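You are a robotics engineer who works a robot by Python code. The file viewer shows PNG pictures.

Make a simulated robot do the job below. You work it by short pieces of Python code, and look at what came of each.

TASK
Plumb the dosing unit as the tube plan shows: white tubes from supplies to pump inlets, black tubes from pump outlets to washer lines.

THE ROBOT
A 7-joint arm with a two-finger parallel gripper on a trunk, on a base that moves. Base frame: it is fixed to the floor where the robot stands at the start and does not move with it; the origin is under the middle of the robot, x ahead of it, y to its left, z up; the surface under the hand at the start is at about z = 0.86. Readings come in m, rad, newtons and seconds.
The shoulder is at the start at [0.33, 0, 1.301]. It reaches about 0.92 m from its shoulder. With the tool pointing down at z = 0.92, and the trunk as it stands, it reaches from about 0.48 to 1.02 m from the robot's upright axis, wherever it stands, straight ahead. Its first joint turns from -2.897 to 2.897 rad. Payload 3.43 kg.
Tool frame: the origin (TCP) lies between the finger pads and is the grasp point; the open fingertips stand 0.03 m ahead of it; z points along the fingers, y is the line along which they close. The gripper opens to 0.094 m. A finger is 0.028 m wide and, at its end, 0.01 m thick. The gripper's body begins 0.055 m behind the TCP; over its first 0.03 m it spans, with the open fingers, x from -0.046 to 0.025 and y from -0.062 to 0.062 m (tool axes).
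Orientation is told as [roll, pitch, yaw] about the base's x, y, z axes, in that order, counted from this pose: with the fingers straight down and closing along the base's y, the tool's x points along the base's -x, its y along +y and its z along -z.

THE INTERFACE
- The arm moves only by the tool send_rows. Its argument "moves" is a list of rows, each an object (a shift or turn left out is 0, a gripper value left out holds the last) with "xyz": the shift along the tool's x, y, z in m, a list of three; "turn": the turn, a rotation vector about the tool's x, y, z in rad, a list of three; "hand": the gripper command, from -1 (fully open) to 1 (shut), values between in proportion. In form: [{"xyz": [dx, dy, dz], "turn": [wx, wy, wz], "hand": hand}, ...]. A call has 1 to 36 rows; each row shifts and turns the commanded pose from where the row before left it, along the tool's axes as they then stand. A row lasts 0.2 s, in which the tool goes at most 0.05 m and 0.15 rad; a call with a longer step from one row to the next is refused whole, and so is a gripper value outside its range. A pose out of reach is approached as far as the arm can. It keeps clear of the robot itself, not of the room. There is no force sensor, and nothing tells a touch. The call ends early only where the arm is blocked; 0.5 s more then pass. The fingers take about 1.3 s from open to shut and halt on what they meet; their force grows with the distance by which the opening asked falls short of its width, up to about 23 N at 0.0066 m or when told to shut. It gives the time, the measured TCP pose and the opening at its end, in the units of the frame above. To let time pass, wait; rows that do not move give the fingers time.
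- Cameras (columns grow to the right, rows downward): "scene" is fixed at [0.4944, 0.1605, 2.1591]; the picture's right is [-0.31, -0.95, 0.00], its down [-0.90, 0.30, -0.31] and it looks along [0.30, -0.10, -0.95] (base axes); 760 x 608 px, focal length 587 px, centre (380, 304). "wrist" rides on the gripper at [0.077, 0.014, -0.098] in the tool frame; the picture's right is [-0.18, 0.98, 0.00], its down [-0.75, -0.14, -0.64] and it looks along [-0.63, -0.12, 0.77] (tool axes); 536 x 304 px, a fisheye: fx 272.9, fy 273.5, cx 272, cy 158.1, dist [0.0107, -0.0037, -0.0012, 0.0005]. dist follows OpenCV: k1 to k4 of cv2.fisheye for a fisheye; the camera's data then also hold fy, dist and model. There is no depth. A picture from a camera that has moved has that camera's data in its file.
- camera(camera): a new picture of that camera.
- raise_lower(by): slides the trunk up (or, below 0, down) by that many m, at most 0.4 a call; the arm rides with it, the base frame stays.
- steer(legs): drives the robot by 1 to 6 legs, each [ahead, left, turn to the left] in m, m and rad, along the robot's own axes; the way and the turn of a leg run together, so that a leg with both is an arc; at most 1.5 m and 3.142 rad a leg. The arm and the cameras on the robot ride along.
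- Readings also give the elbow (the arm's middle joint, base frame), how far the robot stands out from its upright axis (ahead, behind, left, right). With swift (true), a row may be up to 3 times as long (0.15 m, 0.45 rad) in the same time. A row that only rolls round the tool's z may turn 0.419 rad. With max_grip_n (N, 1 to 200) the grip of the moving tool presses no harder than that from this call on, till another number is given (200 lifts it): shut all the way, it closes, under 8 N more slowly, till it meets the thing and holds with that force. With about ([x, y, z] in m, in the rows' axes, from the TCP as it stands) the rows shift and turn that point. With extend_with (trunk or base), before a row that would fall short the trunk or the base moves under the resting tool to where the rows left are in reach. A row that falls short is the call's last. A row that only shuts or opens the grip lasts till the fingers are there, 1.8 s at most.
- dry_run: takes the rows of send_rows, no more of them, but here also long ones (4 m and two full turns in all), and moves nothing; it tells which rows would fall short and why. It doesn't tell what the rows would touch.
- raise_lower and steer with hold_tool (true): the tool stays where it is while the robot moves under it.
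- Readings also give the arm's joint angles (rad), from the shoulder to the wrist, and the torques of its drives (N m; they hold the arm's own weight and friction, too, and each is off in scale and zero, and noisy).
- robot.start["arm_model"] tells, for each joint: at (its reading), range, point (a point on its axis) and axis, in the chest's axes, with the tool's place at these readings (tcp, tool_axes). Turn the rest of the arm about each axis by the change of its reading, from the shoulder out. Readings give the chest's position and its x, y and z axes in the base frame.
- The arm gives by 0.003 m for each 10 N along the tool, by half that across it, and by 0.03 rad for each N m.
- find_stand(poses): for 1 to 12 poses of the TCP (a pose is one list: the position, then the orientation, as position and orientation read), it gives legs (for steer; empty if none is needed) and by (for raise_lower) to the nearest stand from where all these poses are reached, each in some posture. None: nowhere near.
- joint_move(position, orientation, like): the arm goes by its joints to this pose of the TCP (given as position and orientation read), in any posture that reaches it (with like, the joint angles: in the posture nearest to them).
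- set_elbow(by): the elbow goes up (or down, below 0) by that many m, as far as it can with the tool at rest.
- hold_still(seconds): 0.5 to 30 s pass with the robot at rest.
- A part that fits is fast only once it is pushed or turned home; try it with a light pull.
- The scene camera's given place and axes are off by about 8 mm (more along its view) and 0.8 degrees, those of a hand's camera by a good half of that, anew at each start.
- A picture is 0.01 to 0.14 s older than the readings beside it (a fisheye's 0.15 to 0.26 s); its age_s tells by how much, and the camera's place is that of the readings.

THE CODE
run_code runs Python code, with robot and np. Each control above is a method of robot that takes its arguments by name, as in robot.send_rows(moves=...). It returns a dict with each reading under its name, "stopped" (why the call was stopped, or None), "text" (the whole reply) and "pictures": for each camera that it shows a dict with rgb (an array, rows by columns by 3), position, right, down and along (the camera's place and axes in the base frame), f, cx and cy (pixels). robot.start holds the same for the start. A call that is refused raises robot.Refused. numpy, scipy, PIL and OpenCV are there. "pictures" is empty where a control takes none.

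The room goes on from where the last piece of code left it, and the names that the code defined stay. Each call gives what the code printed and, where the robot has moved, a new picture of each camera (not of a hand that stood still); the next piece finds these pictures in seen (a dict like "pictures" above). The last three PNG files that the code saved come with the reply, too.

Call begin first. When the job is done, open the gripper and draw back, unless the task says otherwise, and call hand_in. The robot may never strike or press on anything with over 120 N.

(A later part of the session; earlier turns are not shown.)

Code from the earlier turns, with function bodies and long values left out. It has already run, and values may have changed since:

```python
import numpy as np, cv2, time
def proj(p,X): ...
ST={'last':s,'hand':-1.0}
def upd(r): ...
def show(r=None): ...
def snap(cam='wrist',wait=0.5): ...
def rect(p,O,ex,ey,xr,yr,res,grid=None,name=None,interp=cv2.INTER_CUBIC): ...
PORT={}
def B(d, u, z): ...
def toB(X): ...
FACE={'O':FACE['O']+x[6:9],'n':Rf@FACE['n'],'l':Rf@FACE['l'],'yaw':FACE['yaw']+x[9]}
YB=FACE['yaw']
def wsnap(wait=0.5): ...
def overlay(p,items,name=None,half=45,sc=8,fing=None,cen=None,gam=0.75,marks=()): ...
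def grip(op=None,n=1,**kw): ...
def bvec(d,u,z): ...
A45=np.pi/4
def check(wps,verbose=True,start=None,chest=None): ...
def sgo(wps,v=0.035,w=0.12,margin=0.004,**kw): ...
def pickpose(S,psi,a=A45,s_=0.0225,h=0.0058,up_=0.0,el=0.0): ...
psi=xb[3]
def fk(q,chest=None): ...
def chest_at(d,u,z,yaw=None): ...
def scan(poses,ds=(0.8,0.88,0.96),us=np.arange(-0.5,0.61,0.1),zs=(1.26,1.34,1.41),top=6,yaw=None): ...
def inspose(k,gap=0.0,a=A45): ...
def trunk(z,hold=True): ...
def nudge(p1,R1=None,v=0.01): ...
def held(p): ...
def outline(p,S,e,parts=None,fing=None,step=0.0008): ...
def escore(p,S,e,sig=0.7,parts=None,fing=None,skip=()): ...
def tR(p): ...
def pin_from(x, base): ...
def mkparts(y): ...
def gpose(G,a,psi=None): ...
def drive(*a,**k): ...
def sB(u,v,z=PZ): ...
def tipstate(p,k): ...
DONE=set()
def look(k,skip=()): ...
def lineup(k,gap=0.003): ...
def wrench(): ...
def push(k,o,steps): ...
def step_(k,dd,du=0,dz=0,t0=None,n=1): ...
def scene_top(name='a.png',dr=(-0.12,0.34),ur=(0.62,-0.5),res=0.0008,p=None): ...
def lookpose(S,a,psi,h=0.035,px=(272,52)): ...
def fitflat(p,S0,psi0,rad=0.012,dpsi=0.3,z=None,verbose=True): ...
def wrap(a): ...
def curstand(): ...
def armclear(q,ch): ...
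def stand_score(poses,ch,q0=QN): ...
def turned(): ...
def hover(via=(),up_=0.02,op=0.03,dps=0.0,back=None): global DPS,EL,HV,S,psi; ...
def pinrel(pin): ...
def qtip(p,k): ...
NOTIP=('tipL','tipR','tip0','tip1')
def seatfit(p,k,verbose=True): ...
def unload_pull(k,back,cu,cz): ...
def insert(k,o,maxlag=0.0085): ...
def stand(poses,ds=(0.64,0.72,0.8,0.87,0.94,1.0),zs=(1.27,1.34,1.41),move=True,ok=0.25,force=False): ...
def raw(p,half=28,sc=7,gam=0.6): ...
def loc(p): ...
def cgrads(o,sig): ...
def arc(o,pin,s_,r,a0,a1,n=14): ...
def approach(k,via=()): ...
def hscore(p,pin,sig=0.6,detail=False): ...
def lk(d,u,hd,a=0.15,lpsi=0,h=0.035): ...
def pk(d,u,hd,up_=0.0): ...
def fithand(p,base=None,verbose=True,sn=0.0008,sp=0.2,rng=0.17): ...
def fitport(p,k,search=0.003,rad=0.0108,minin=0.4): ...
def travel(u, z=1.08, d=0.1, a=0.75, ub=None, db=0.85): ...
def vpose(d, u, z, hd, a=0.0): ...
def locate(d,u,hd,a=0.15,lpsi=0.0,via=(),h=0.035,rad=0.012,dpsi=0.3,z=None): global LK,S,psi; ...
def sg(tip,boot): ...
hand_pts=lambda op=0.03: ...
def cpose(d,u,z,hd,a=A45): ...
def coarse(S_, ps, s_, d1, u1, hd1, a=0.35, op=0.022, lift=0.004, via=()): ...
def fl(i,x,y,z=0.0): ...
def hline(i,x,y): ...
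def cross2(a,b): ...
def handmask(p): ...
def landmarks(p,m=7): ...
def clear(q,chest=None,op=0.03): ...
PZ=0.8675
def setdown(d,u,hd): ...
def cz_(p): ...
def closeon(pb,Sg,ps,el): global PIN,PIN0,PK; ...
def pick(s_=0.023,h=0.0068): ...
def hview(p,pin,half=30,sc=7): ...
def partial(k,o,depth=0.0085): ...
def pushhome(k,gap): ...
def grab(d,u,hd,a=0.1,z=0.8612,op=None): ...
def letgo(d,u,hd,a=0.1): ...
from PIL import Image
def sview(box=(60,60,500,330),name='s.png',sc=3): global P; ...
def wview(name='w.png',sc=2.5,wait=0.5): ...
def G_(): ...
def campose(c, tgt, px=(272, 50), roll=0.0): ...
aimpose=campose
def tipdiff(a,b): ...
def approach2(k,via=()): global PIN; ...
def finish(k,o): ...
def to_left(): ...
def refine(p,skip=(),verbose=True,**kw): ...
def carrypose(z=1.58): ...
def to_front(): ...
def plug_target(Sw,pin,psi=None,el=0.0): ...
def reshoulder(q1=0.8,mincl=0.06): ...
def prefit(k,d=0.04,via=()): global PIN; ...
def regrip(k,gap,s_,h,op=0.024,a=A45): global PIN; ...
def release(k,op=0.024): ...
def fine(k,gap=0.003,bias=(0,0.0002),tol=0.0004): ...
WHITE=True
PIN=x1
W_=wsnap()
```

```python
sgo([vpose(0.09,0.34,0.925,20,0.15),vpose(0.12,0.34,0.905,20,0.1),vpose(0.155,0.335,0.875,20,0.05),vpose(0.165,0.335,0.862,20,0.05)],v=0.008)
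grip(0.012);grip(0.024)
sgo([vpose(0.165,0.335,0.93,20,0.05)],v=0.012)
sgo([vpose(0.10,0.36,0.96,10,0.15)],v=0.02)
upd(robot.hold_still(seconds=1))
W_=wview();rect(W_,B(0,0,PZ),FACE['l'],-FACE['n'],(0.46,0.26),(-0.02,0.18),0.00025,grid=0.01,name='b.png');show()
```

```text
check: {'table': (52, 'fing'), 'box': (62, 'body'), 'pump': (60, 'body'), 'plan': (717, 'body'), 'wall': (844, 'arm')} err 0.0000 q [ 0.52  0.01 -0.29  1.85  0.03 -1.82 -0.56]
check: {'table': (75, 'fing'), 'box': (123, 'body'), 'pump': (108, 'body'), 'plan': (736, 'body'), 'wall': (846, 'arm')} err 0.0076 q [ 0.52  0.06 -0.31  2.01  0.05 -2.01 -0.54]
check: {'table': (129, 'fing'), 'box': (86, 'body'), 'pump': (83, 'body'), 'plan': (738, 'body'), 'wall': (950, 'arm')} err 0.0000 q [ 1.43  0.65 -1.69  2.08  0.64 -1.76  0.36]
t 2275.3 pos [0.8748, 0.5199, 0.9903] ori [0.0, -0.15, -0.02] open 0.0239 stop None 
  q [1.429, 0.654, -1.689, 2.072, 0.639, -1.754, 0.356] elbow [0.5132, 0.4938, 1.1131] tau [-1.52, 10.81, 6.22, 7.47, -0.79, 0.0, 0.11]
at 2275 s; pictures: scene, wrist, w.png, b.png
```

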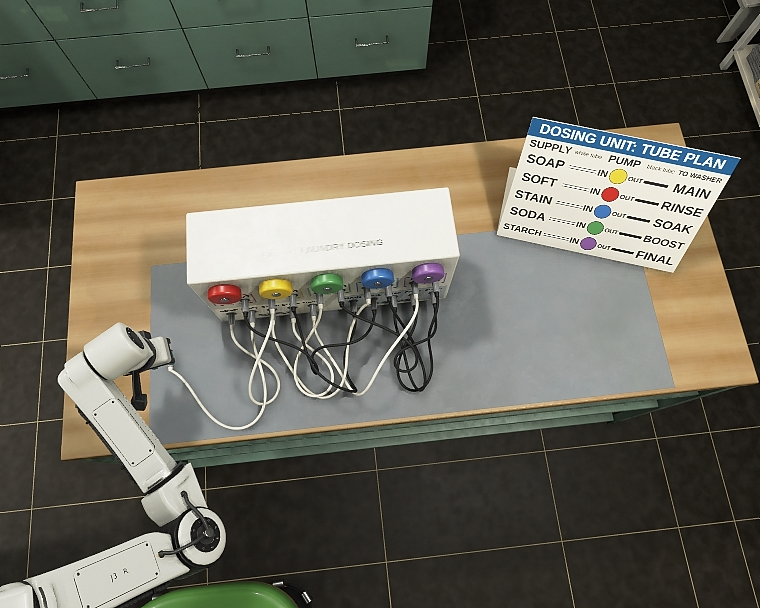

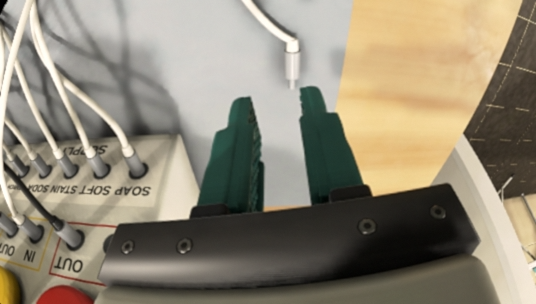

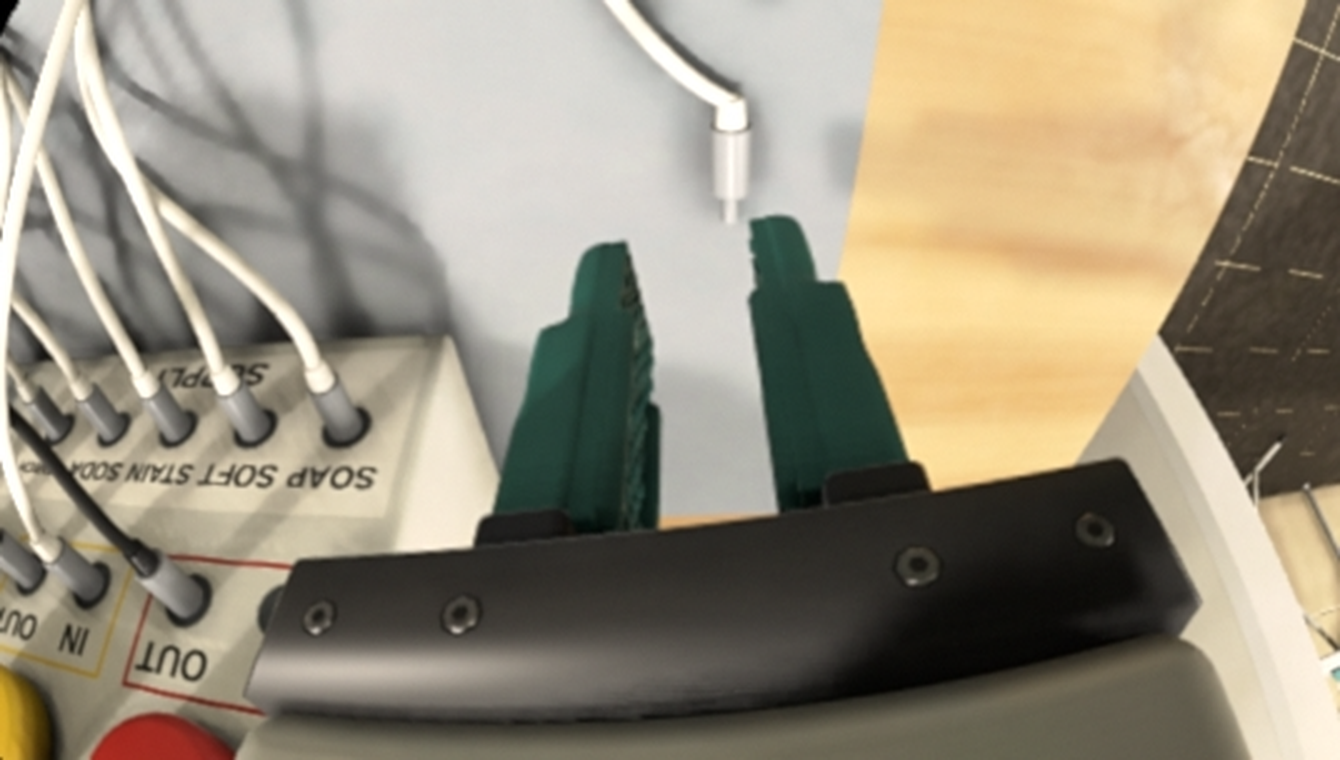

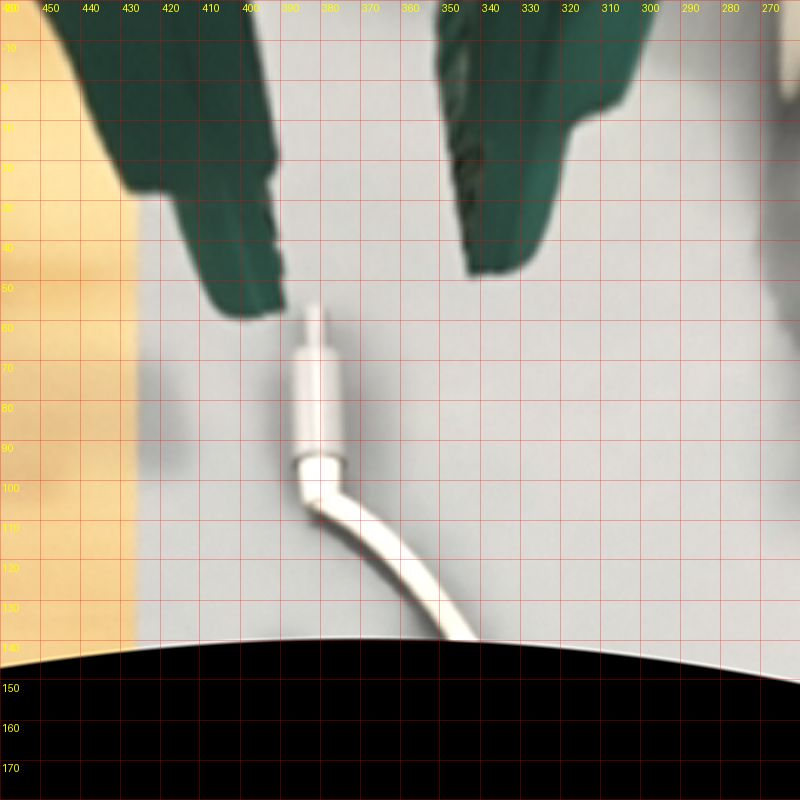

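```python
upd(robot.set_elbow(by=-0.15))
grip(0.028)
locate(0.069,0.381,2,a=0.2,lpsi=5)
hover(back=bvec(0,0,0.015),op=0.028);show()
```

```text
check: {'table': (85, 'fing'), 'box': (77, 'body'), 'pump': (84, 'body'), 'plan': (740, 'body'), 'wall': (903, 'arm')} err 0.0000 q [ 1.08  0.25 -1.17  1.81  0.23 -1.71  0.07]
plug at [ 67.2 376.6 867.5] heading rel 1.7 deg score 3.15
check: {'table': (51, 'cam'), 'box': (84, 'body'), 'pump': (97, 'body'), 'plan': (751, 'body'), 'wall': (731, 'arm')} err 0.0000 q [ 1.37 -0.33 -0.93  1.99  0.15 -1.11 -0.6 ]
joint fit: shift [-0.7 -0.  -0.4] z 867.3 dpsi -0.2 el -0.7 lat 0.5 score 7.09
t 2281.7 pos [0.8811, 0.5356, 0.9142] ori [0.005, -0.783, -0.174] open 0.0281 stop None 
  q [1.353, -0.325, -0.923, 1.986, 0.154, -1.108, -0.593] elbow [0.5185, 0.8146, 1.0517] tau [-1.43, 0.88, -2.34, 9.51, -0.33, 0.43, 0.14]
at 2282 s; pictures: scene, wrist, a.png
```

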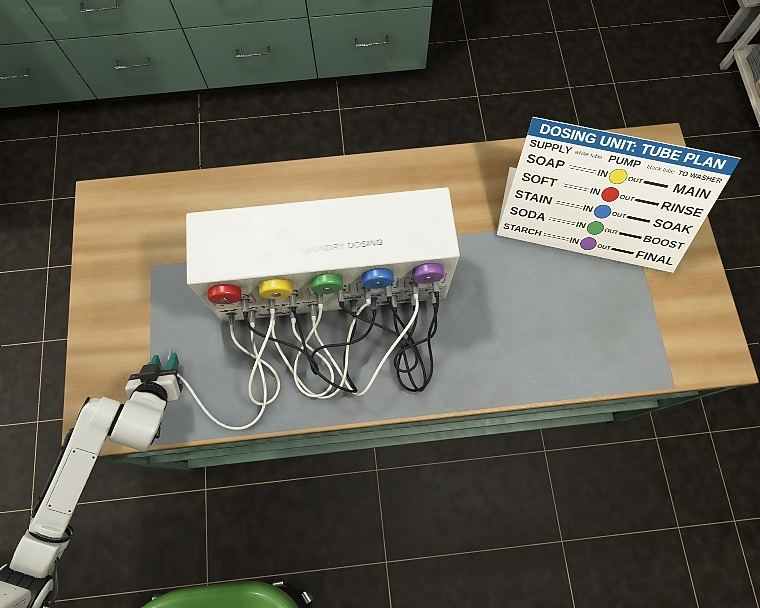

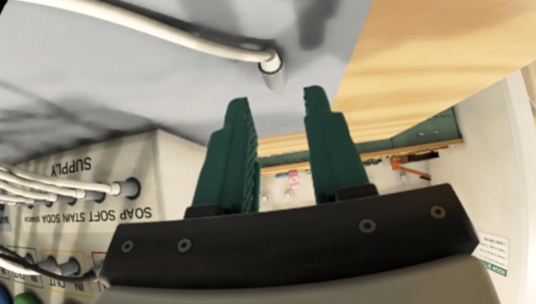

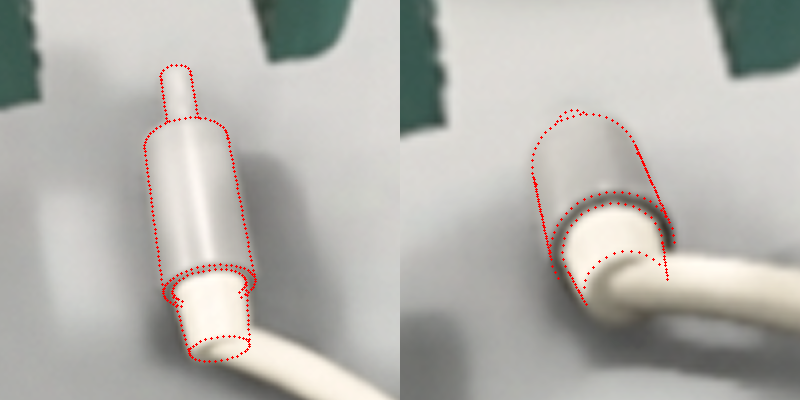

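```python
pick(h=0.0075)
Image.fromarray(hview(PK,PIN)).save('a.png')
g=G_()
sgo([gpose(B(g[0]+0.003,g[1],g[2]+0.04),A45,psi)],v=0.01)
sgo([gpose(B(0.095,0.35,1.04),0.78,YB)],v=0.015,w=0.08)
drive(0.85,0.35,hold=False);print(G_())
o,x1=approach2('rI');show()
```

```text
corner err mm: along -0.7 side 0.6 up -0.0 tries 1
opening 0.0127 | shoulder ahead of corner 23.7, axis above corner 6.7 mm, pitch -0.3
in hand: dy -0.07 dn 0.45 mm dpitch 0.1 dyaw 0.3 deg, scores [ 1.8  6.6 -8.4  5. ] | shoulder ahead of corner 23.7, axis above corner 7.2 mm, pitch -0.2
check: {'table': (50, 'cam'), 'box': (115, 'fing'), 'pump': (136, 'body'), 'plan': (766, 'body'), 'wall': (730, 'arm')} err 0.0000 q [ 1.34 -0.33 -0.92  2.05  0.14 -1.15 -0.57]
check: {'table': (94, 'cam'), 'box': (98, 'fing'), 'pump': (102, 'fing'), 'plan': (743, 'body'), 'wall': (734, 'arm')} err 0.0000 q [ 1.37 -0.12 -1.08  2.33  0.13 -1.53 -0.29]
base [ 0.1409  0.6578 -0.195 ] in B [0.8511 0.3482] rel yaw 0.005 chest [0.519  0.3502 1.4107] out [0.775, 0.45, 0.335, 0.309] None
[0.0938 0.2217 1.0399]
check: {'table': (166, 'cam'), 'box': (43, 'fing'), 'pump': (31, 'fing'), 'plan': (613, 'body'), 'wall': (927, 'arm')} err 0.0000 q [ 1.35 -0.1  -1.08  2.19  0.13 -1.38 -0.27]
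in hand: dy -0.00 dn 0.16 mm dpitch 1.1 dyaw -0.1 deg, scores [ 6.5  6.1 -8.5  3.2] | shoulder ahead of corner 23.8, axis above corner 7.3 mm, pitch 0.9
check: {'table': (159, 'cam'), 'box': (27, 'fing'), 'pump': (26, 'fing2'), 'plan': (607, 'body'), 'wall': (950, 'arm')} err 0.0000 q [ 1.32 -0.05 -1.09  2.13  0.13 -1.34 -0.22]
  rI tip gap 11.1 du 0.54 dz -0.15 mm; axis yaw -0.1 pitch -0.1 deg; finger gap 29.0
  rI tip gap 3.2 du -0.07 dz 0.79 mm; axis yaw -0.1 pitch -0.1 deg; finger gap 21.2
  rI tip gap 3.1 du -0.02 dz -0.69 mm; axis yaw -0.1 pitch -0.1 deg; finger gap 21.0
  rI tip gap 3.0 du 0.00 dz 0.01 mm; axis yaw -0.1 pitch -0.1 deg; finger gap 20.9
  ports used 17 corr [-0.   0.4 -0.2  0.2 -0.2 -0.1]
in hand: dy 0.03 dn 0.23 mm dpitch 0.9 dyaw -0.1 deg, scores [ 4.8  3.5 -4.7  3.1] | shoulder ahead of corner 23.8, axis above corner 7.4 mm, pitch 0.7
tip diff 0.8
t 2298.3 pos [0.8987, 0.3741, 1.0221] ori [-0.002, -0.786, -0.207] open 0.0127 stop None 
  q [1.299, -0.016, -1.098, 2.114, 0.127, -1.33, -0.178] elbow [0.5012, 0.5842, 1.0342] tau [-1.52, 5.04, 0.15, 9.3, -0.54, 0.66, 0.11]
at 2298 s; pictures: scene, wrist, a.png, b.png
```

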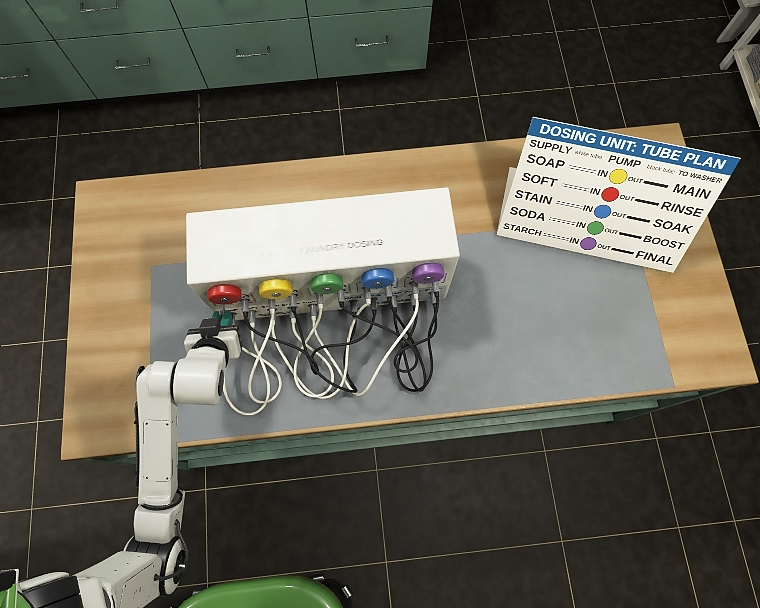

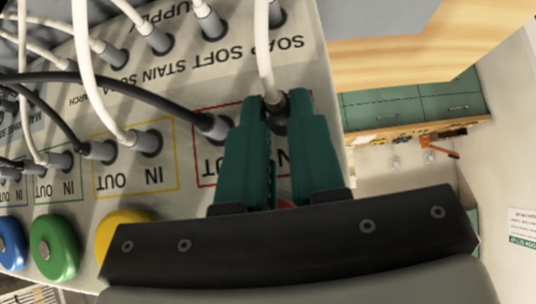

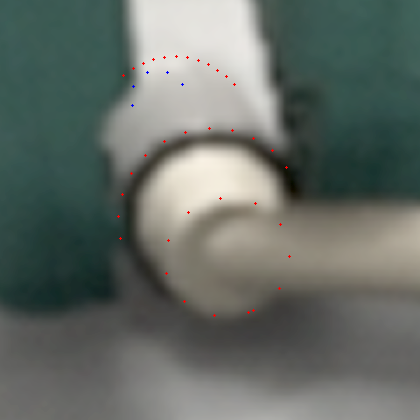

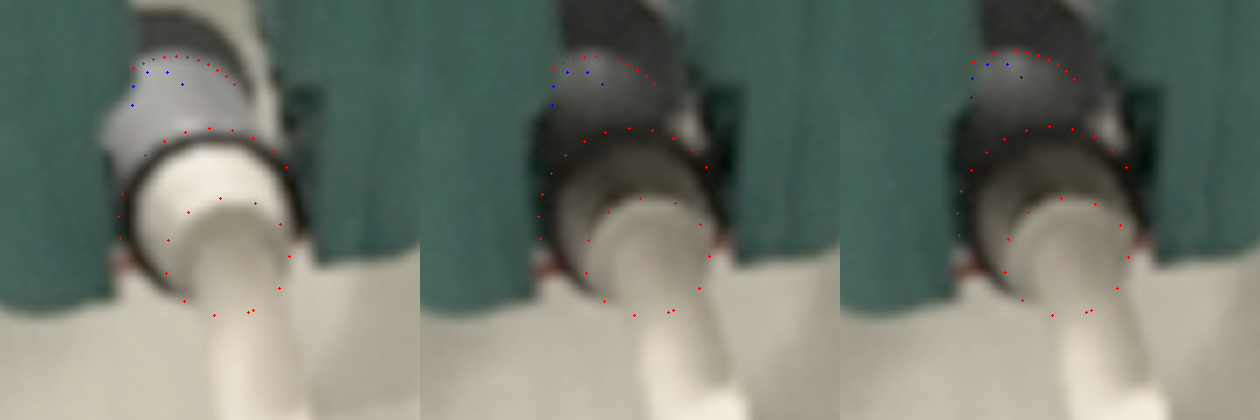

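```python
PIN=x1;o=fine('rI',gap=0.0025,tol=0.0005)
print(finish('rI',o));show();print(len(DONE),sorted(DONE))
```

```text
rI tip gap 3.0 du -0.03 dz 0.70 mm; axis yaw -0.2 pitch 0.8 deg; finger gap 20.9
  rI tip gap 2.8 du -0.03 dz 0.27 mm; axis yaw -0.2 pitch 0.8 deg; finger gap 20.8
rI cmd/real: 2.5/3.2(0N) 5.0/4.6(4N) 7.5/6.9(6N) 10.0/8.6(7N) 11.5/9.4(11N) 13.0/10.0(14N) 14.5/10.8(17N) 16.0/13.2(16N) 17.5/14.5(15N) 19.0/15.2(17N) 20.5/15.6(22N) | du 0.0 dz -0.2 finger gap 2.1 finger near face
unloaded depth 15.7, pulled depth 15.6, pull 8 N
rI shoulder -0.5 mm from the face, yaw -0.0 pitch 0.3 score 3.91
True
t 2317.2 pos [0.8745, 0.3815, 1.0704] ori [-0.003, -0.795, -0.205] open 0.0233 stop None 
  q [1.274, -0.016, -1.063, 2.279, 0.133, -1.489, -0.164] elbow [0.4996, 0.5841, 1.041] tau [-1.49, 5.47, 0.11, 8.52, -0.44, 0.61, 0.13]
20 ['BOOST', 'FINAL', 'MAIN', 'RINSE', 'SOAK', 'SOAP', 'SODA', 'SOFT', 'STAIN', 'STARCH', 'bI', 'bO', 'gI', 'gO', 'pI', 'pO', 'rI', 'rO', 'yI', 'yO']
at 2317 s; pictures: scene, wrist, a.png
```

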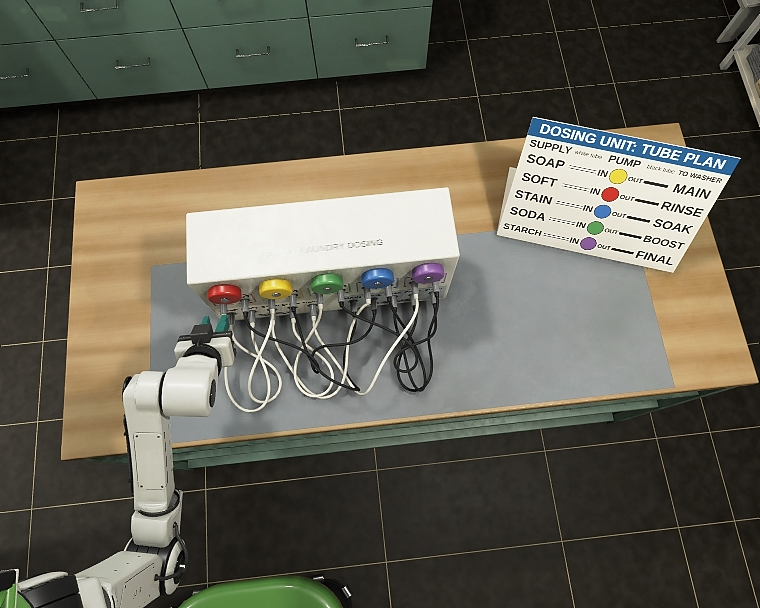

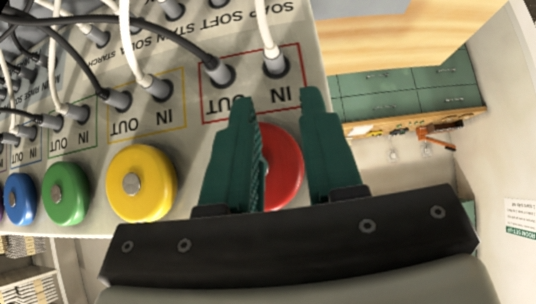

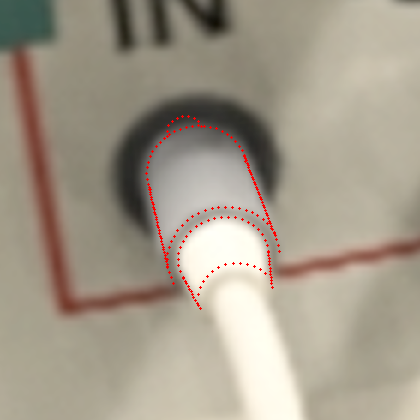

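```python
sgo([gpose(B(0.085,0.23,1.065),0.6,YB)],v=0.02)
drive(0.85,0.46,hold=False)
INS=[]
for ub in np.arange(0.46,-0.30,-0.107):
    if abs(curstand()[1]-ub)>0.02: drive(0.85,ub,hold=False)
    g=G_()
    if abs(g[0]-0.085)>0.006: sgo([gpose(B(0.085,g[1],1.065),0.6,YB)],v=0.02)
    p=refine(wsnap(),skip=DONE,verbose=False);INS.append(p);print(toB(p['position']).round(3),len(p['det']))
Image.fromarray(np.vstack([np.hstack([q['rgb'][::-1,::-1] for q in INS[i:i+2]]) for i in range(0,8,2)])).save('a.png')
```

```text
check: {'table': (200, 'elbow'), 'box': (54, 'fing'), 'pump': (28, 'fing'), 'plan': (619, 'body'), 'wall': (988, 'arm')} err 0.0000 q [ 1.22  0.16 -1.11  2.32  0.18 -1.78  0.03]
base [ 0.1657  0.7713 -0.201 ] in B [0.8494 0.4643] rel yaw -0.001 chest [0.5179 0.464  1.4102] out [0.787, 0.45, 0.329, 0.348] None
[0.207 0.354 1.134] 5
base [ 0.138   0.6594 -0.196 ] in B [0.8543 0.3491] rel yaw 0.004 chest [0.5234 0.3529 1.4101] out [0.787, 0.45, 0.33, 0.305] None
[0.213 0.244 1.134] 8
base [ 0.1223  0.5562 -0.197 ] in B [0.8491 0.2449] rel yaw 0.003 chest [0.5205 0.2474 1.4101] out [0.787, 0.45, 0.313, 0.331] None
[0.21  0.139 1.134] 15
base [ 0.1023  0.4502 -0.201 ] in B [0.8476 0.137 ] rel yaw -0.001 chest [0.5184 0.1386 1.4102] out [0.787, 0.45, 0.301, 0.335] None
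[0.209 0.028 1.134] 17
base [ 0.0779  0.3503 -0.2   ] in B [0.8516 0.0343] rel yaw 0.000 chest [0.5205 0.0339 1.4105] out [0.787, 0.45, 0.318, 0.337] None
[ 0.211 -0.076  1.134] 10
base [ 0.0588  0.242  -0.195 ] in B [ 0.8488 -0.0757] rel yaw 0.005 chest [ 0.5204 -0.0747  1.41  ] out [0.787, 0.45, 0.331, 0.34] None
[ 0.209 -0.185  1.134] 11
base [ 0.0373  0.142  -0.201 ] in B [ 0.8499 -0.1779] rel yaw -0.001 chest [ 0.5184 -0.1786  1.4111] out [0.787, 0.45, 0.321, 0.3] None
[ 0.208 -0.288  1.134] 9
base [ 0.0141  0.0377 -0.197 ] in B [ 0.8519 -0.2848] rel yaw 0.003 chest [ 0.5235 -0.2855  1.4097] out [0.787, 0.45, 0.29, 0.345] None
[ 0.211 -0.395  1.134] 2
at 2334 s; pictures: scene, wrist, a.png
```

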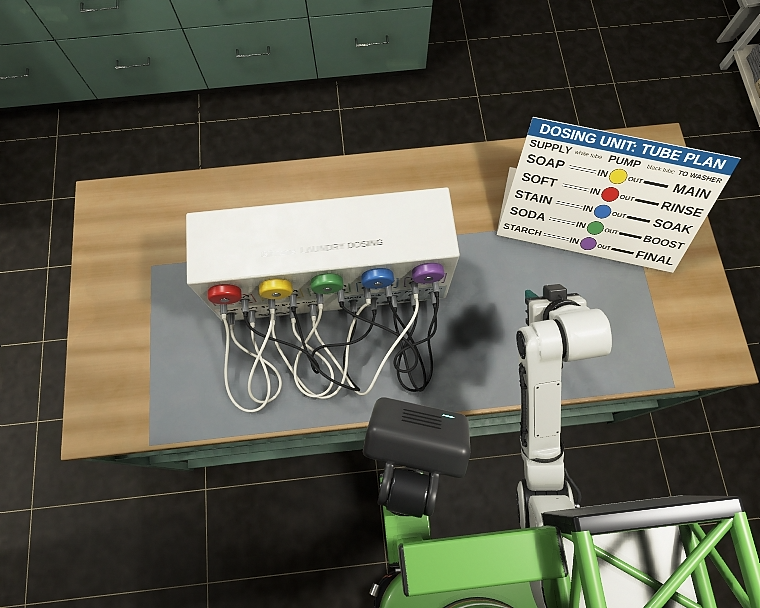

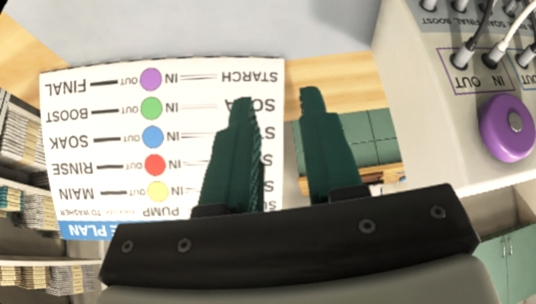

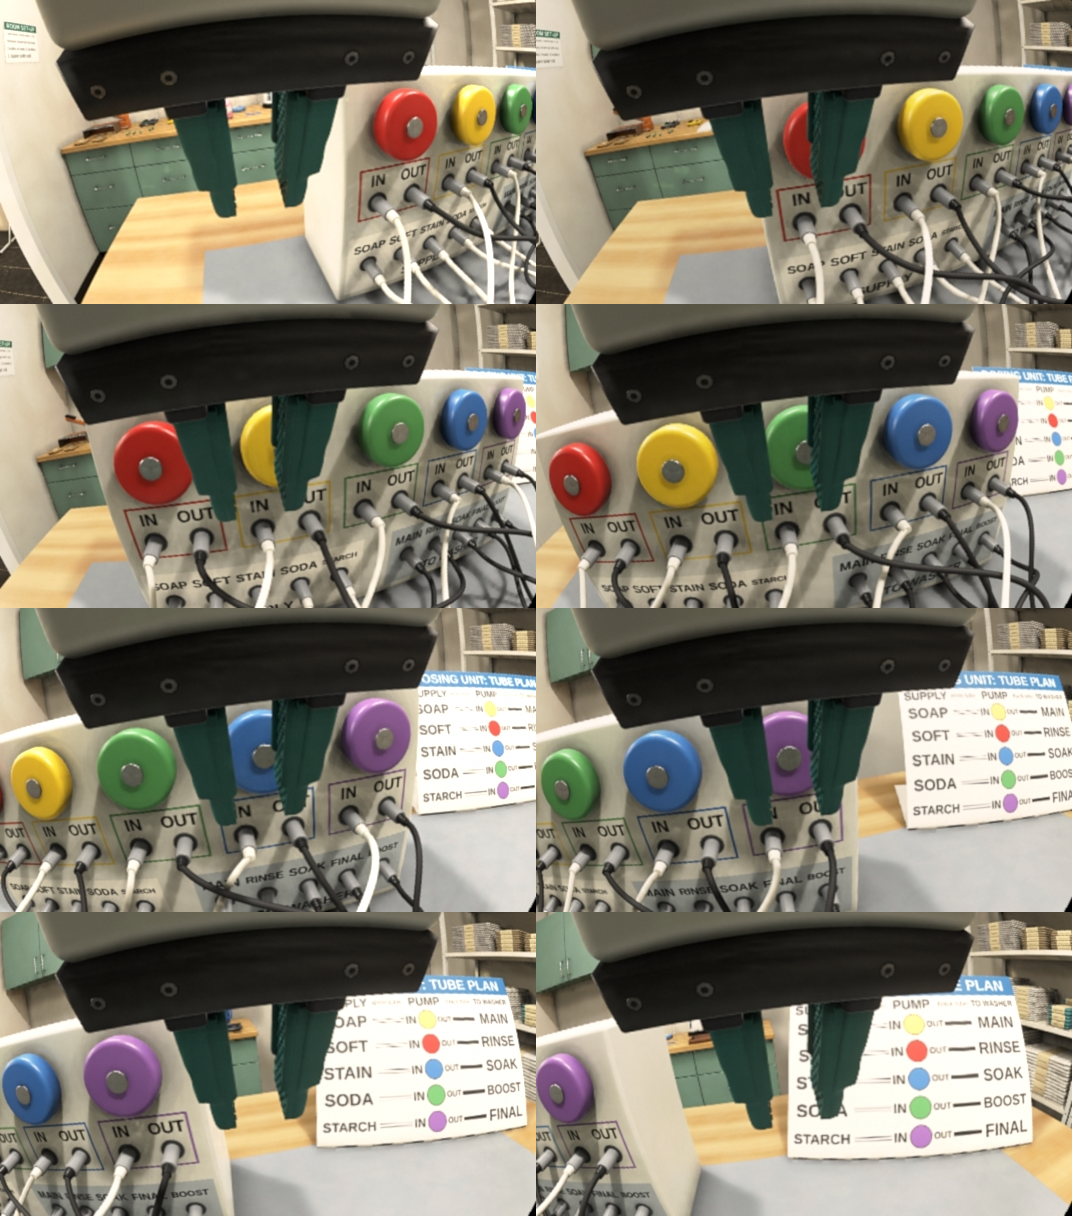

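```python
sgo([gpose(B(0.08,G_()[1],1.035),0.33,YB)],v=0.02)
for ub in np.arange(-0.24,0.47,0.1):
    drive(0.85,ub,hold=False)
    g=G_()
    if abs(g[0]-0.08)>0.006: sgo([gpose(B(0.08,g[1],1.035),0.33,YB)],v=0.02)
    p=refine(wsnap(),skip=DONE,verbose=False);INS.append(p);print(toB(p['position']).round(3),len(p['det']))
Image.fromarray(np.vstack([np.hstack([q['rgb'][::-1,::-1] for q in INS[i:i+2]]) for i in range(8,16,2)])).save('a.png')
def multiseat(k):
    global WHITE
    WHITE=k in('SOAP','SOFT','STAIN','SODA','STARCH') or k[-1]=='I'
    S_=B(0,*PORT[k]);gs=np.arange(-0.003,0.0081,0.00025);out=[];tot=np.zeros(len(gs))
    for p in INS:
        uv=proj(p,np.array([S_,S_+bvec(0.03,0,0)]))
        if np.linalg.norm(p['position']-S_)>0.33 or uv[:,0].min()<15 or uv[:,0].max()>520 or uv[:,1].min()<8 or uv[:,1].max()>190: continue
        if 195<uv[0,0]<355 and uv[0,1]>80: continue
        s=np.array([escore(p,S_+bvec(g,0,0),FACE['n'],0.6,fing=(*tR(p),p['open']),skip=NOTIP) for g in gs]);tot+=s
        out.append('%.1f'%(gs[s.argmax()]*1e3))
    print('%-7s joint %.2f mm (score %.1f)  views:'%(k,gs[tot.argmax()]*1e3,tot.max()/max(1,len(out))),' '.join(out))
for k in PORT: multiseat(k)
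```

```text
check: {'table': (196, 'elbow'), 'box': (109, 'body'), 'pump': (119, 'body'), 'plan': (185, 'motor'), 'wall': (1677, 'arm')} err 0.0000 q [ 1.15  0.37 -1.17  2.15  0.35 -1.94  0.24]
base [ 0.0266  0.0881 -0.196 ] in B [ 0.8497 -0.2329] rel yaw 0.004 chest [ 0.5179 -0.2363  1.4097] out [0.797, 0.45, 0.323, 0.328] None
[ 0.179 -0.344  1.132] 7
base [ 0.0447  0.1759 -0.199 ] in B [ 0.8494 -0.1433] rel yaw 0.001 chest [ 0.5176 -0.1404  1.4101] out [0.797, 0.45, 0.302, 0.338] None
[ 0.179 -0.25   1.133] 10
base [ 0.0654  0.2828 -0.197 ] in B [ 0.8504 -0.0344] rel yaw 0.003 chest [ 0.5186 -0.0325  1.4106] out [0.797, 0.45, 0.309, 0.333] None
[ 0.179 -0.143  1.133] 7
base [ 0.0859  0.3719 -0.198 ] in B [0.8481 0.057 ] rel yaw 0.002 chest [0.5203 0.0575 1.4104] out [0.797, 0.45, 0.325, 0.318] None
[ 0.181 -0.052  1.133] 13
base [ 0.1016  0.4723 -0.197 ] in B [0.8527 0.1585] rel yaw 0.003 chest [0.5214 0.1609 1.4096] out [0.797, 0.45, 0.314, 0.346] None
[0.183 0.051 1.133] 15
base [ 0.1254  0.5718 -0.194 ] in B [0.8492 0.2608] rel yaw 0.006 chest [0.5188 0.2632 1.4107] out [0.797, 0.45, 0.297, 0.34] None
[0.18  0.154 1.132] 14
base [ 0.1422  0.6741 -0.191 ] in B [0.8531 0.3644] rel yaw 0.009 chest [0.5202 0.3654 1.4099] out [0.797, 0.45, 0.323, 0.306] None
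[0.181 0.256 1.133] 10
base [ 0.1654  0.7655 -0.198 ] in B [0.8486 0.4586] rel yaw 0.002 chest [0.5166 0.4633 1.4111] out [0.797, 0.45, 0.321, 0.348] None
[0.178 0.352 1.133] 11
SOAP    joint 0.75 mm (score 3.2)  views: 1.0 0.5 0.5 0.8
SOFT    joint 0.75 mm (score 3.4)  views: 1.0 0.8 1.0 1.0 0.5
STAIN   joint 0.75 mm (score 3.5)  views: 0.8 0.8 0.3 0.8
SODA    joint 0.75 mm (score 3.3)  views: 0.8 0.8 0.8 0.8
STARCH  joint 0.50 mm (score 2.8)  views: 0.8 0.5 0.8 -3.0
MAIN    joint 0.50 mm (score 2.7)  views: 0.3 0.8 0.3
RINSE   joint 0.00 mm (score 3.0)  views: -0.2 0.3 0.0 4.8 0.0
SOAK    joint 0.00 mm (score 3.4)  views: 0.3 -0.2
FINAL   joint 0.25 mm (score 3.5)  views: 0.3 0.3 0.3 0.0 0.3
BOOST   joint 0.25 mm (score 3.8)  views: 0.0 0.3 0.3 0.5
rI      joint 1.00 mm (score 3.1)  views: 0.5 1.5 1.0 1.0 -0.2 0.3
rO      joint 0.25 mm (score 4.2)  views: 0.3 0.8 0.3 0.0 0.3
yI      joint 0.75 mm (score 3.2)  views: 0.8 1.0 1.3 1.3 1.0 -0.7 0.5 0.8
yO      joint 0.25 mm (score 4.3)  views: 0.3 0.5 0.0 0.0 0.0
gI      joint 1.00 mm (score 3.3)  views: 0.5 1.3 1.5 1.3 0.8 0.3 1.0 1.0
gO      joint 0.25 mm (score 4.3)  views: 0.3 0.3 0.0 0.0 0.3
bI      joint 1.00 mm (score 3.3)  views: 1.0 1.5 1.3 1.0 1.0 -1.0 0.8 0.8
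bO      joint 0.25 mm (score 4.4)  views: 0.0 0.3 0.3 0.0 0.3
pI      joint 0.75 mm (score 3.3)  views: 0.3 1.0 0.3 1.5 1.0 0.3 0.5 0.8
pO      joint 0.50 mm (score 4.4)  views: 0.3 0.8 0.5 0.5 0.3
at 2350 s; pictures: scene, wrist, a.png
```

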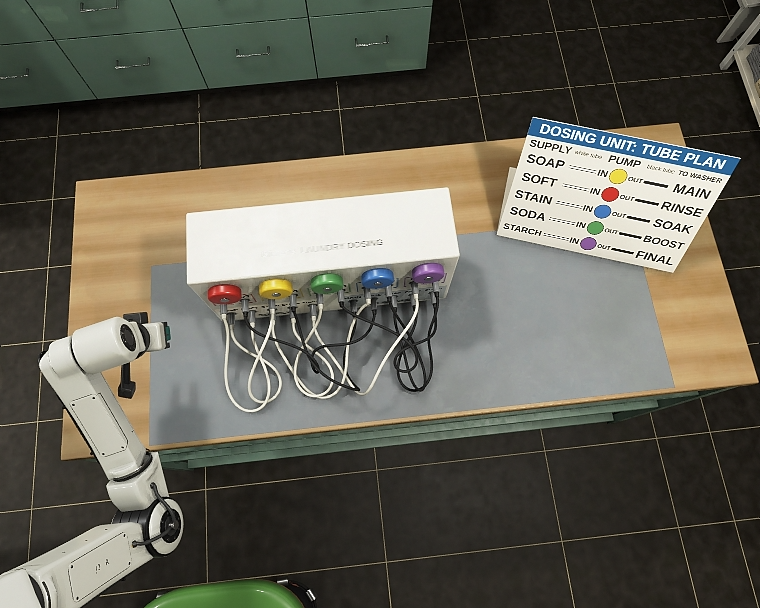

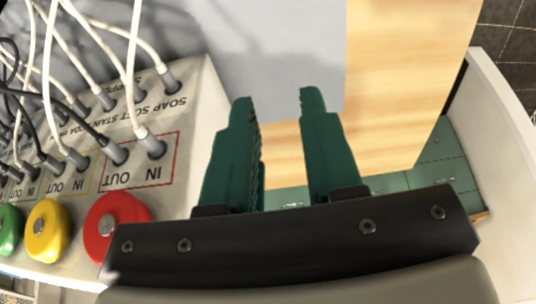

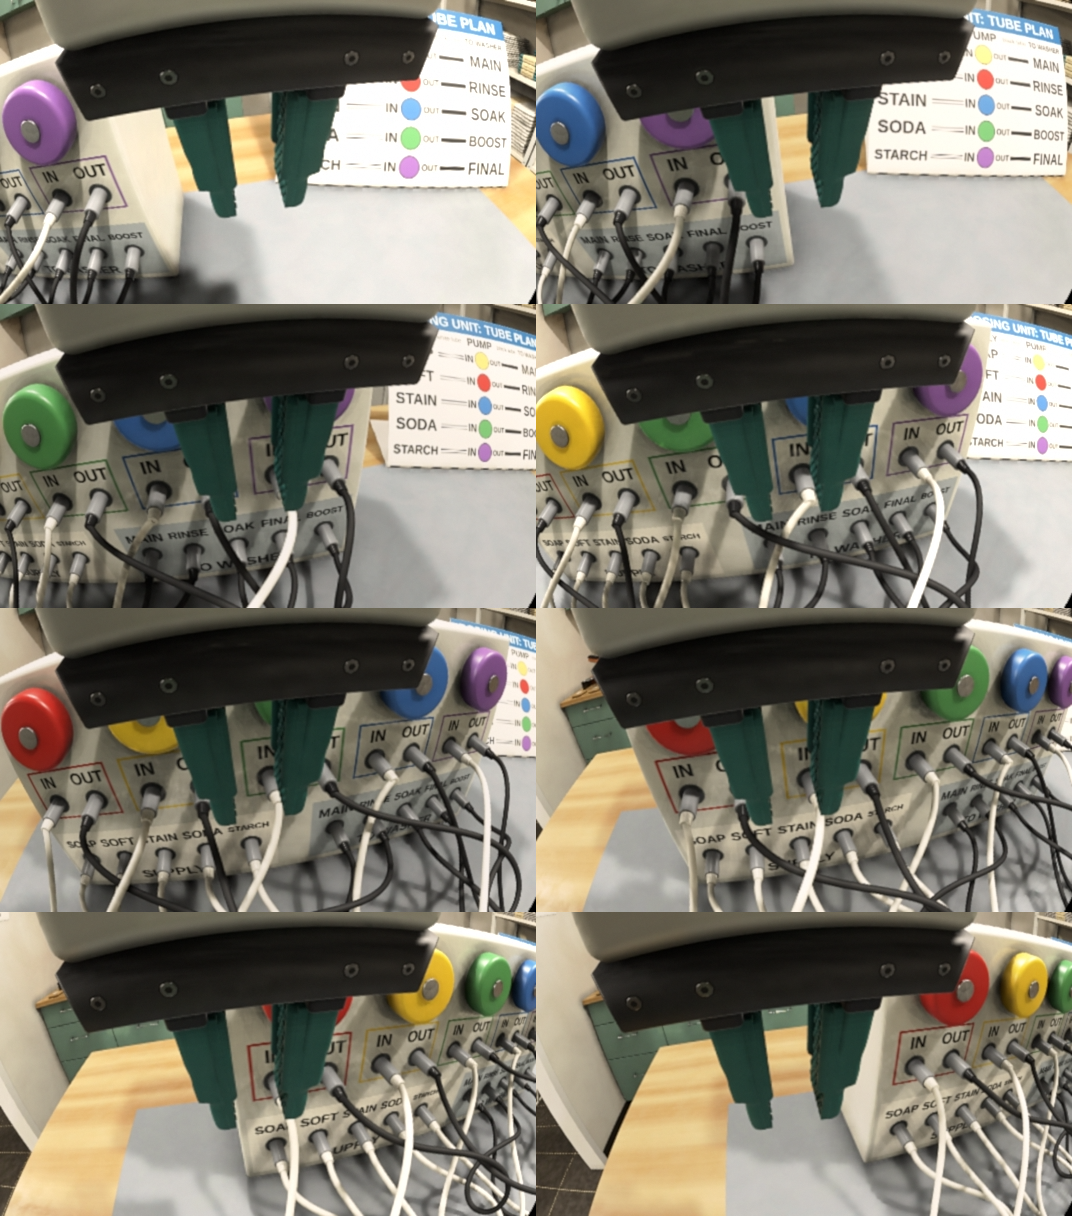

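```python
drive(0.85,0.62,hold=False);print(G_())
cp=aimpose(B(0.065,0.40,0.99),B(0.005,0.223,0.945),px=(400,55));print(toB(cp[0]))
wps=[gpose(B(0.11,0.42,1.03),0.7,YB-0.8),cp]
check(wps)
sgo(wps,v=0.03,margin=0.012)
p=wsnap();WHITE=True
for k in ('SOAP','SOFT','rI'): seatfit(p,k)
Image.fromarray(np.hstack([overlay(p,[],cen=proj(p,B(0.012,*PORT[k]))[0],half=35,sc=8) for k in ('SOAP','rI')])).save('a.png')
Image.fromarray(p['rgb'][::-1,::-1]).resize((1340,760),Image.LANCZOS).save('w.png')
```

```text
base [ 0.1992  0.9288 -0.195 ] in B [0.848  0.6253] rel yaw 0.005 chest [0.5188 0.6235 1.4101] out [0.797, 0.45, 0.326, 0.318] None
[0.0769 0.5027 1.0358]
a 0.94 hd -95
[0.0855 0.2768 0.9921]
check: {'table': (109, 'cam'), 'box': (44, 'body'), 'pump': (57, 'fing2'), 'plan': (678, 'fing'), 'wall': (697, 'arm')} err 0.0000 q [ 1.    0.43 -1.01  1.38 -0.58 -1.66  1.58]
check: {'table': (109, 'cam'), 'box': (44, 'body'), 'pump': (57, 'fing2'), 'plan': (678, 'fing'), 'wall': (697, 'arm')} err 0.0000 q [ 1.    0.43 -1.01  1.38 -0.58 -1.66  1.58]
SOAP shoulder -0.6 mm from the face, yaw -1.3 pitch 1.0 score 2.82
SOFT shoulder -1.5 mm from the face, yaw -0.1 pitch 0.8 score 3.44
rI shoulder 11.4 mm from the face, yaw -0.1 pitch -0.7 score 2.33
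at 2356 s; pictures: scene, wrist, a.png, w.png
```

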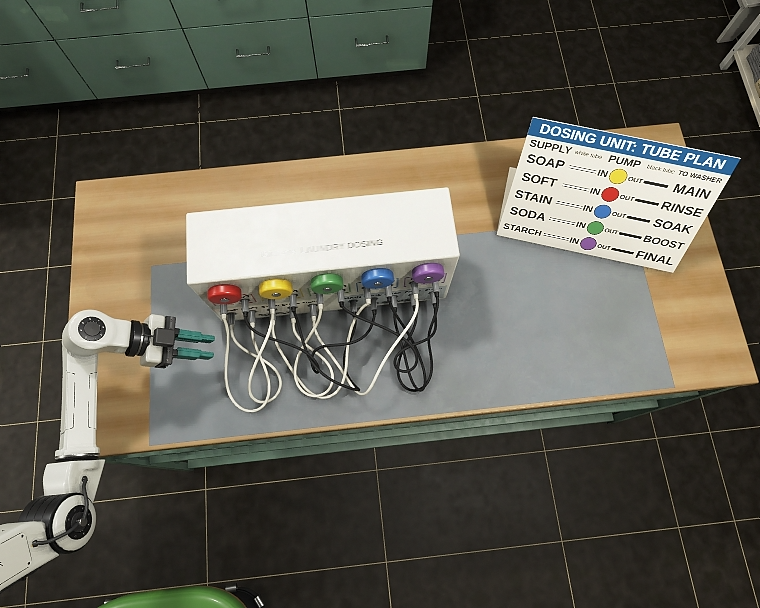

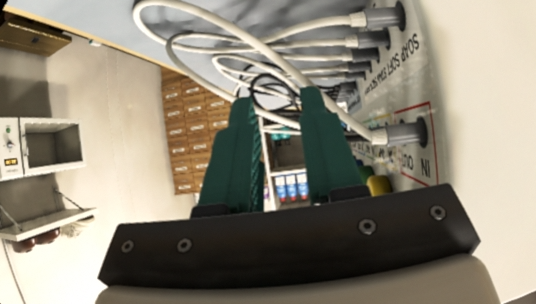

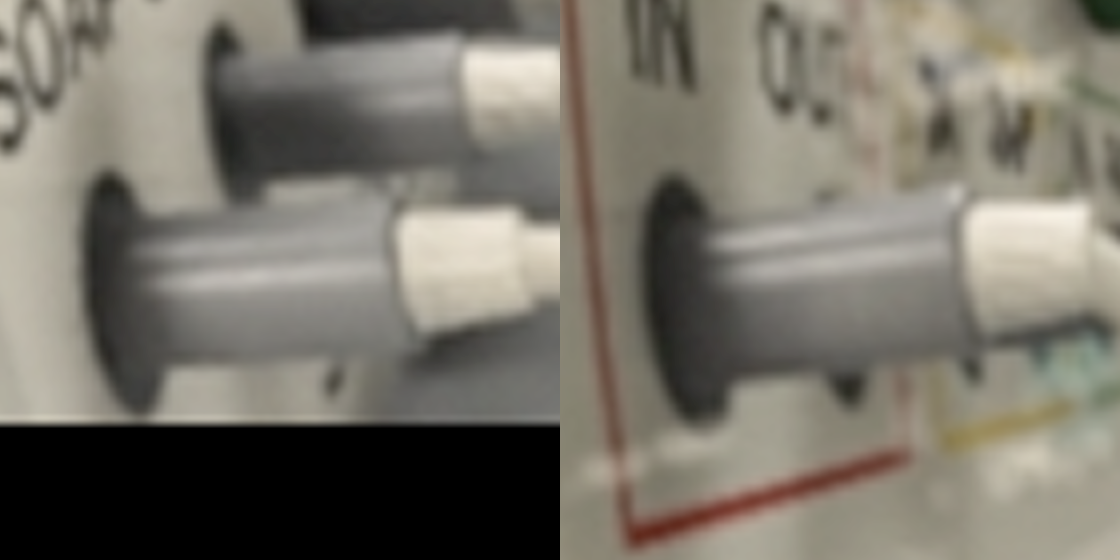

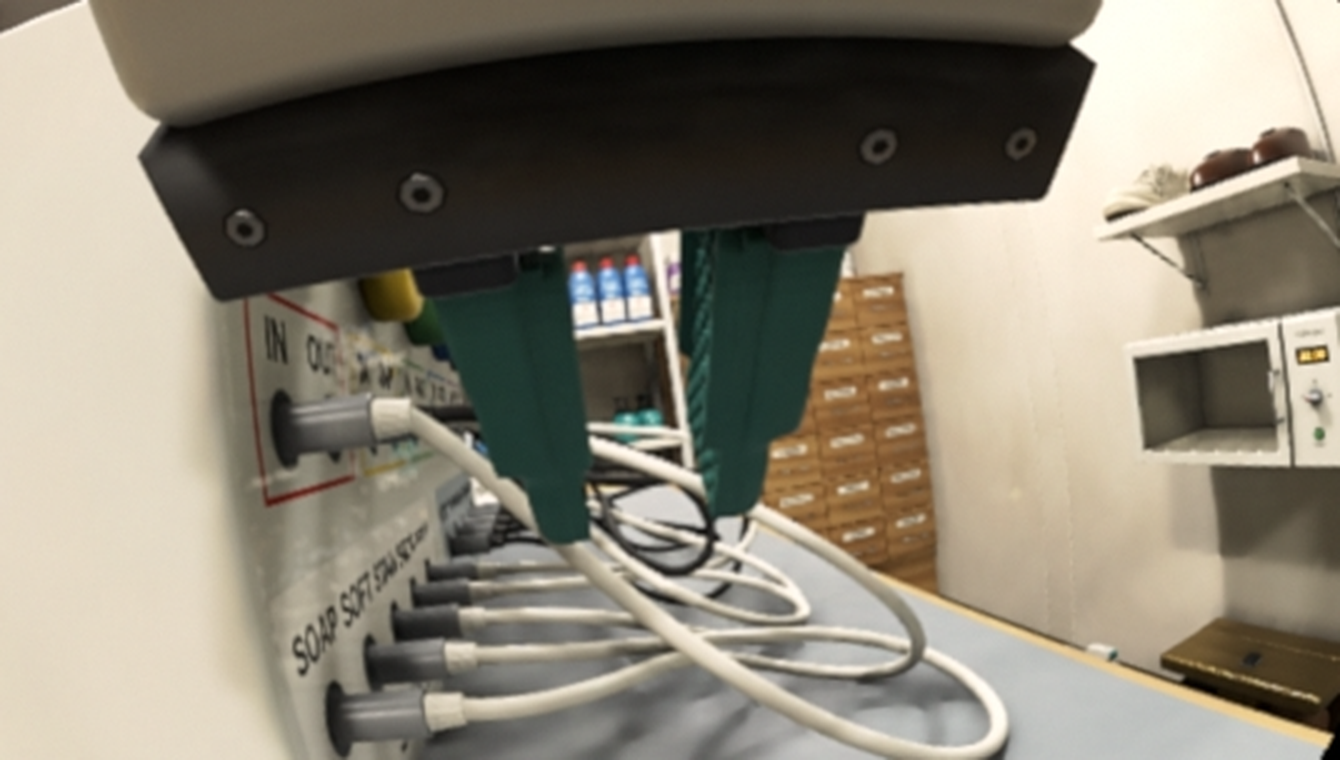

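```python
Image.fromarray(np.hstack([overlay(p,[(B(0,*PORT[k]),FACE['n'])],cen=proj(p,B(0.012,*PORT[k]))[0],half=35,sc=8) for k in ('SOAP','rI')])).save('b.png')
sgo([gpose(B(0.11,0.42,1.05),0.7,YB-0.8),gpose(B(0.10,0.45,1.15),0.8,YB-0.3)],v=0.03)
grip(0.09)
drive(0.85,0.75,hold=False)
upd(robot.hold_still(seconds=5))
P=snap('scene',0)
S0=robot.start['pictures']['scene']['rgb']
g0=cv2.cvtColor(S0,cv2.COLOR_RGB2GRAY).astype(np.float32);g1=cv2.cvtColor(P['rgb'],cv2.COLOR_RGB2GRAY).astype(np.float32)
print('unit',cv2.phaseCorrelate(g0[185:300,180:465],g1[185:300,180:465]),'plan',cv2.phaseCorrelate(g0[115:265,500:740],g1[115:265,500:740]))
Image.fromarray(np.hstack([S0,P['rgb']])).save('s.png')
scene_top('a.png',dr=(-0.12,0.28),ur=(0.32,-0.32),res=0.00045,p=P);show();print(G_())
```

```text
check: {'table': (120, 'cam'), 'box': (58, 'fing2'), 'pump': (64, 'fing2'), 'plan': (693, 'fing'), 'wall': (715, 'arm')} err 0.0000 q [ 1.25  0.23 -1.11  2.48  0.04 -1.79  0.26]
base [ 0.2237  1.0523 -0.194 ] in B [0.8486 0.7512] rel yaw 0.006 chest [0.5194 0.7502 1.4104] out [0.782, 0.45, 0.322, 0.347] None
unit ((0.0427653719937382, -0.06498136874866844), 0.4897097624562405) plan ((0.01378357891647397, 0.004241174093436939), 0.9739221969180637)
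t 2367.3 pos [0.9101, 0.7369, 1.1753] ori [-0.003, -0.807, -0.501] open 0.0898 stop None 
  q [1.269, 0.222, -1.126, 2.485, 0.028, -1.787, 0.253] elbow [0.5885, 0.8931, 1.0516] tau [-1.54, 7.84, 1.87, 6.76, -0.56, 0.63, 0.13]
[0.1018 0.5753 1.1502]
at 2367 s; pictures: scene, wrist, b.png, s.png, a.png
```

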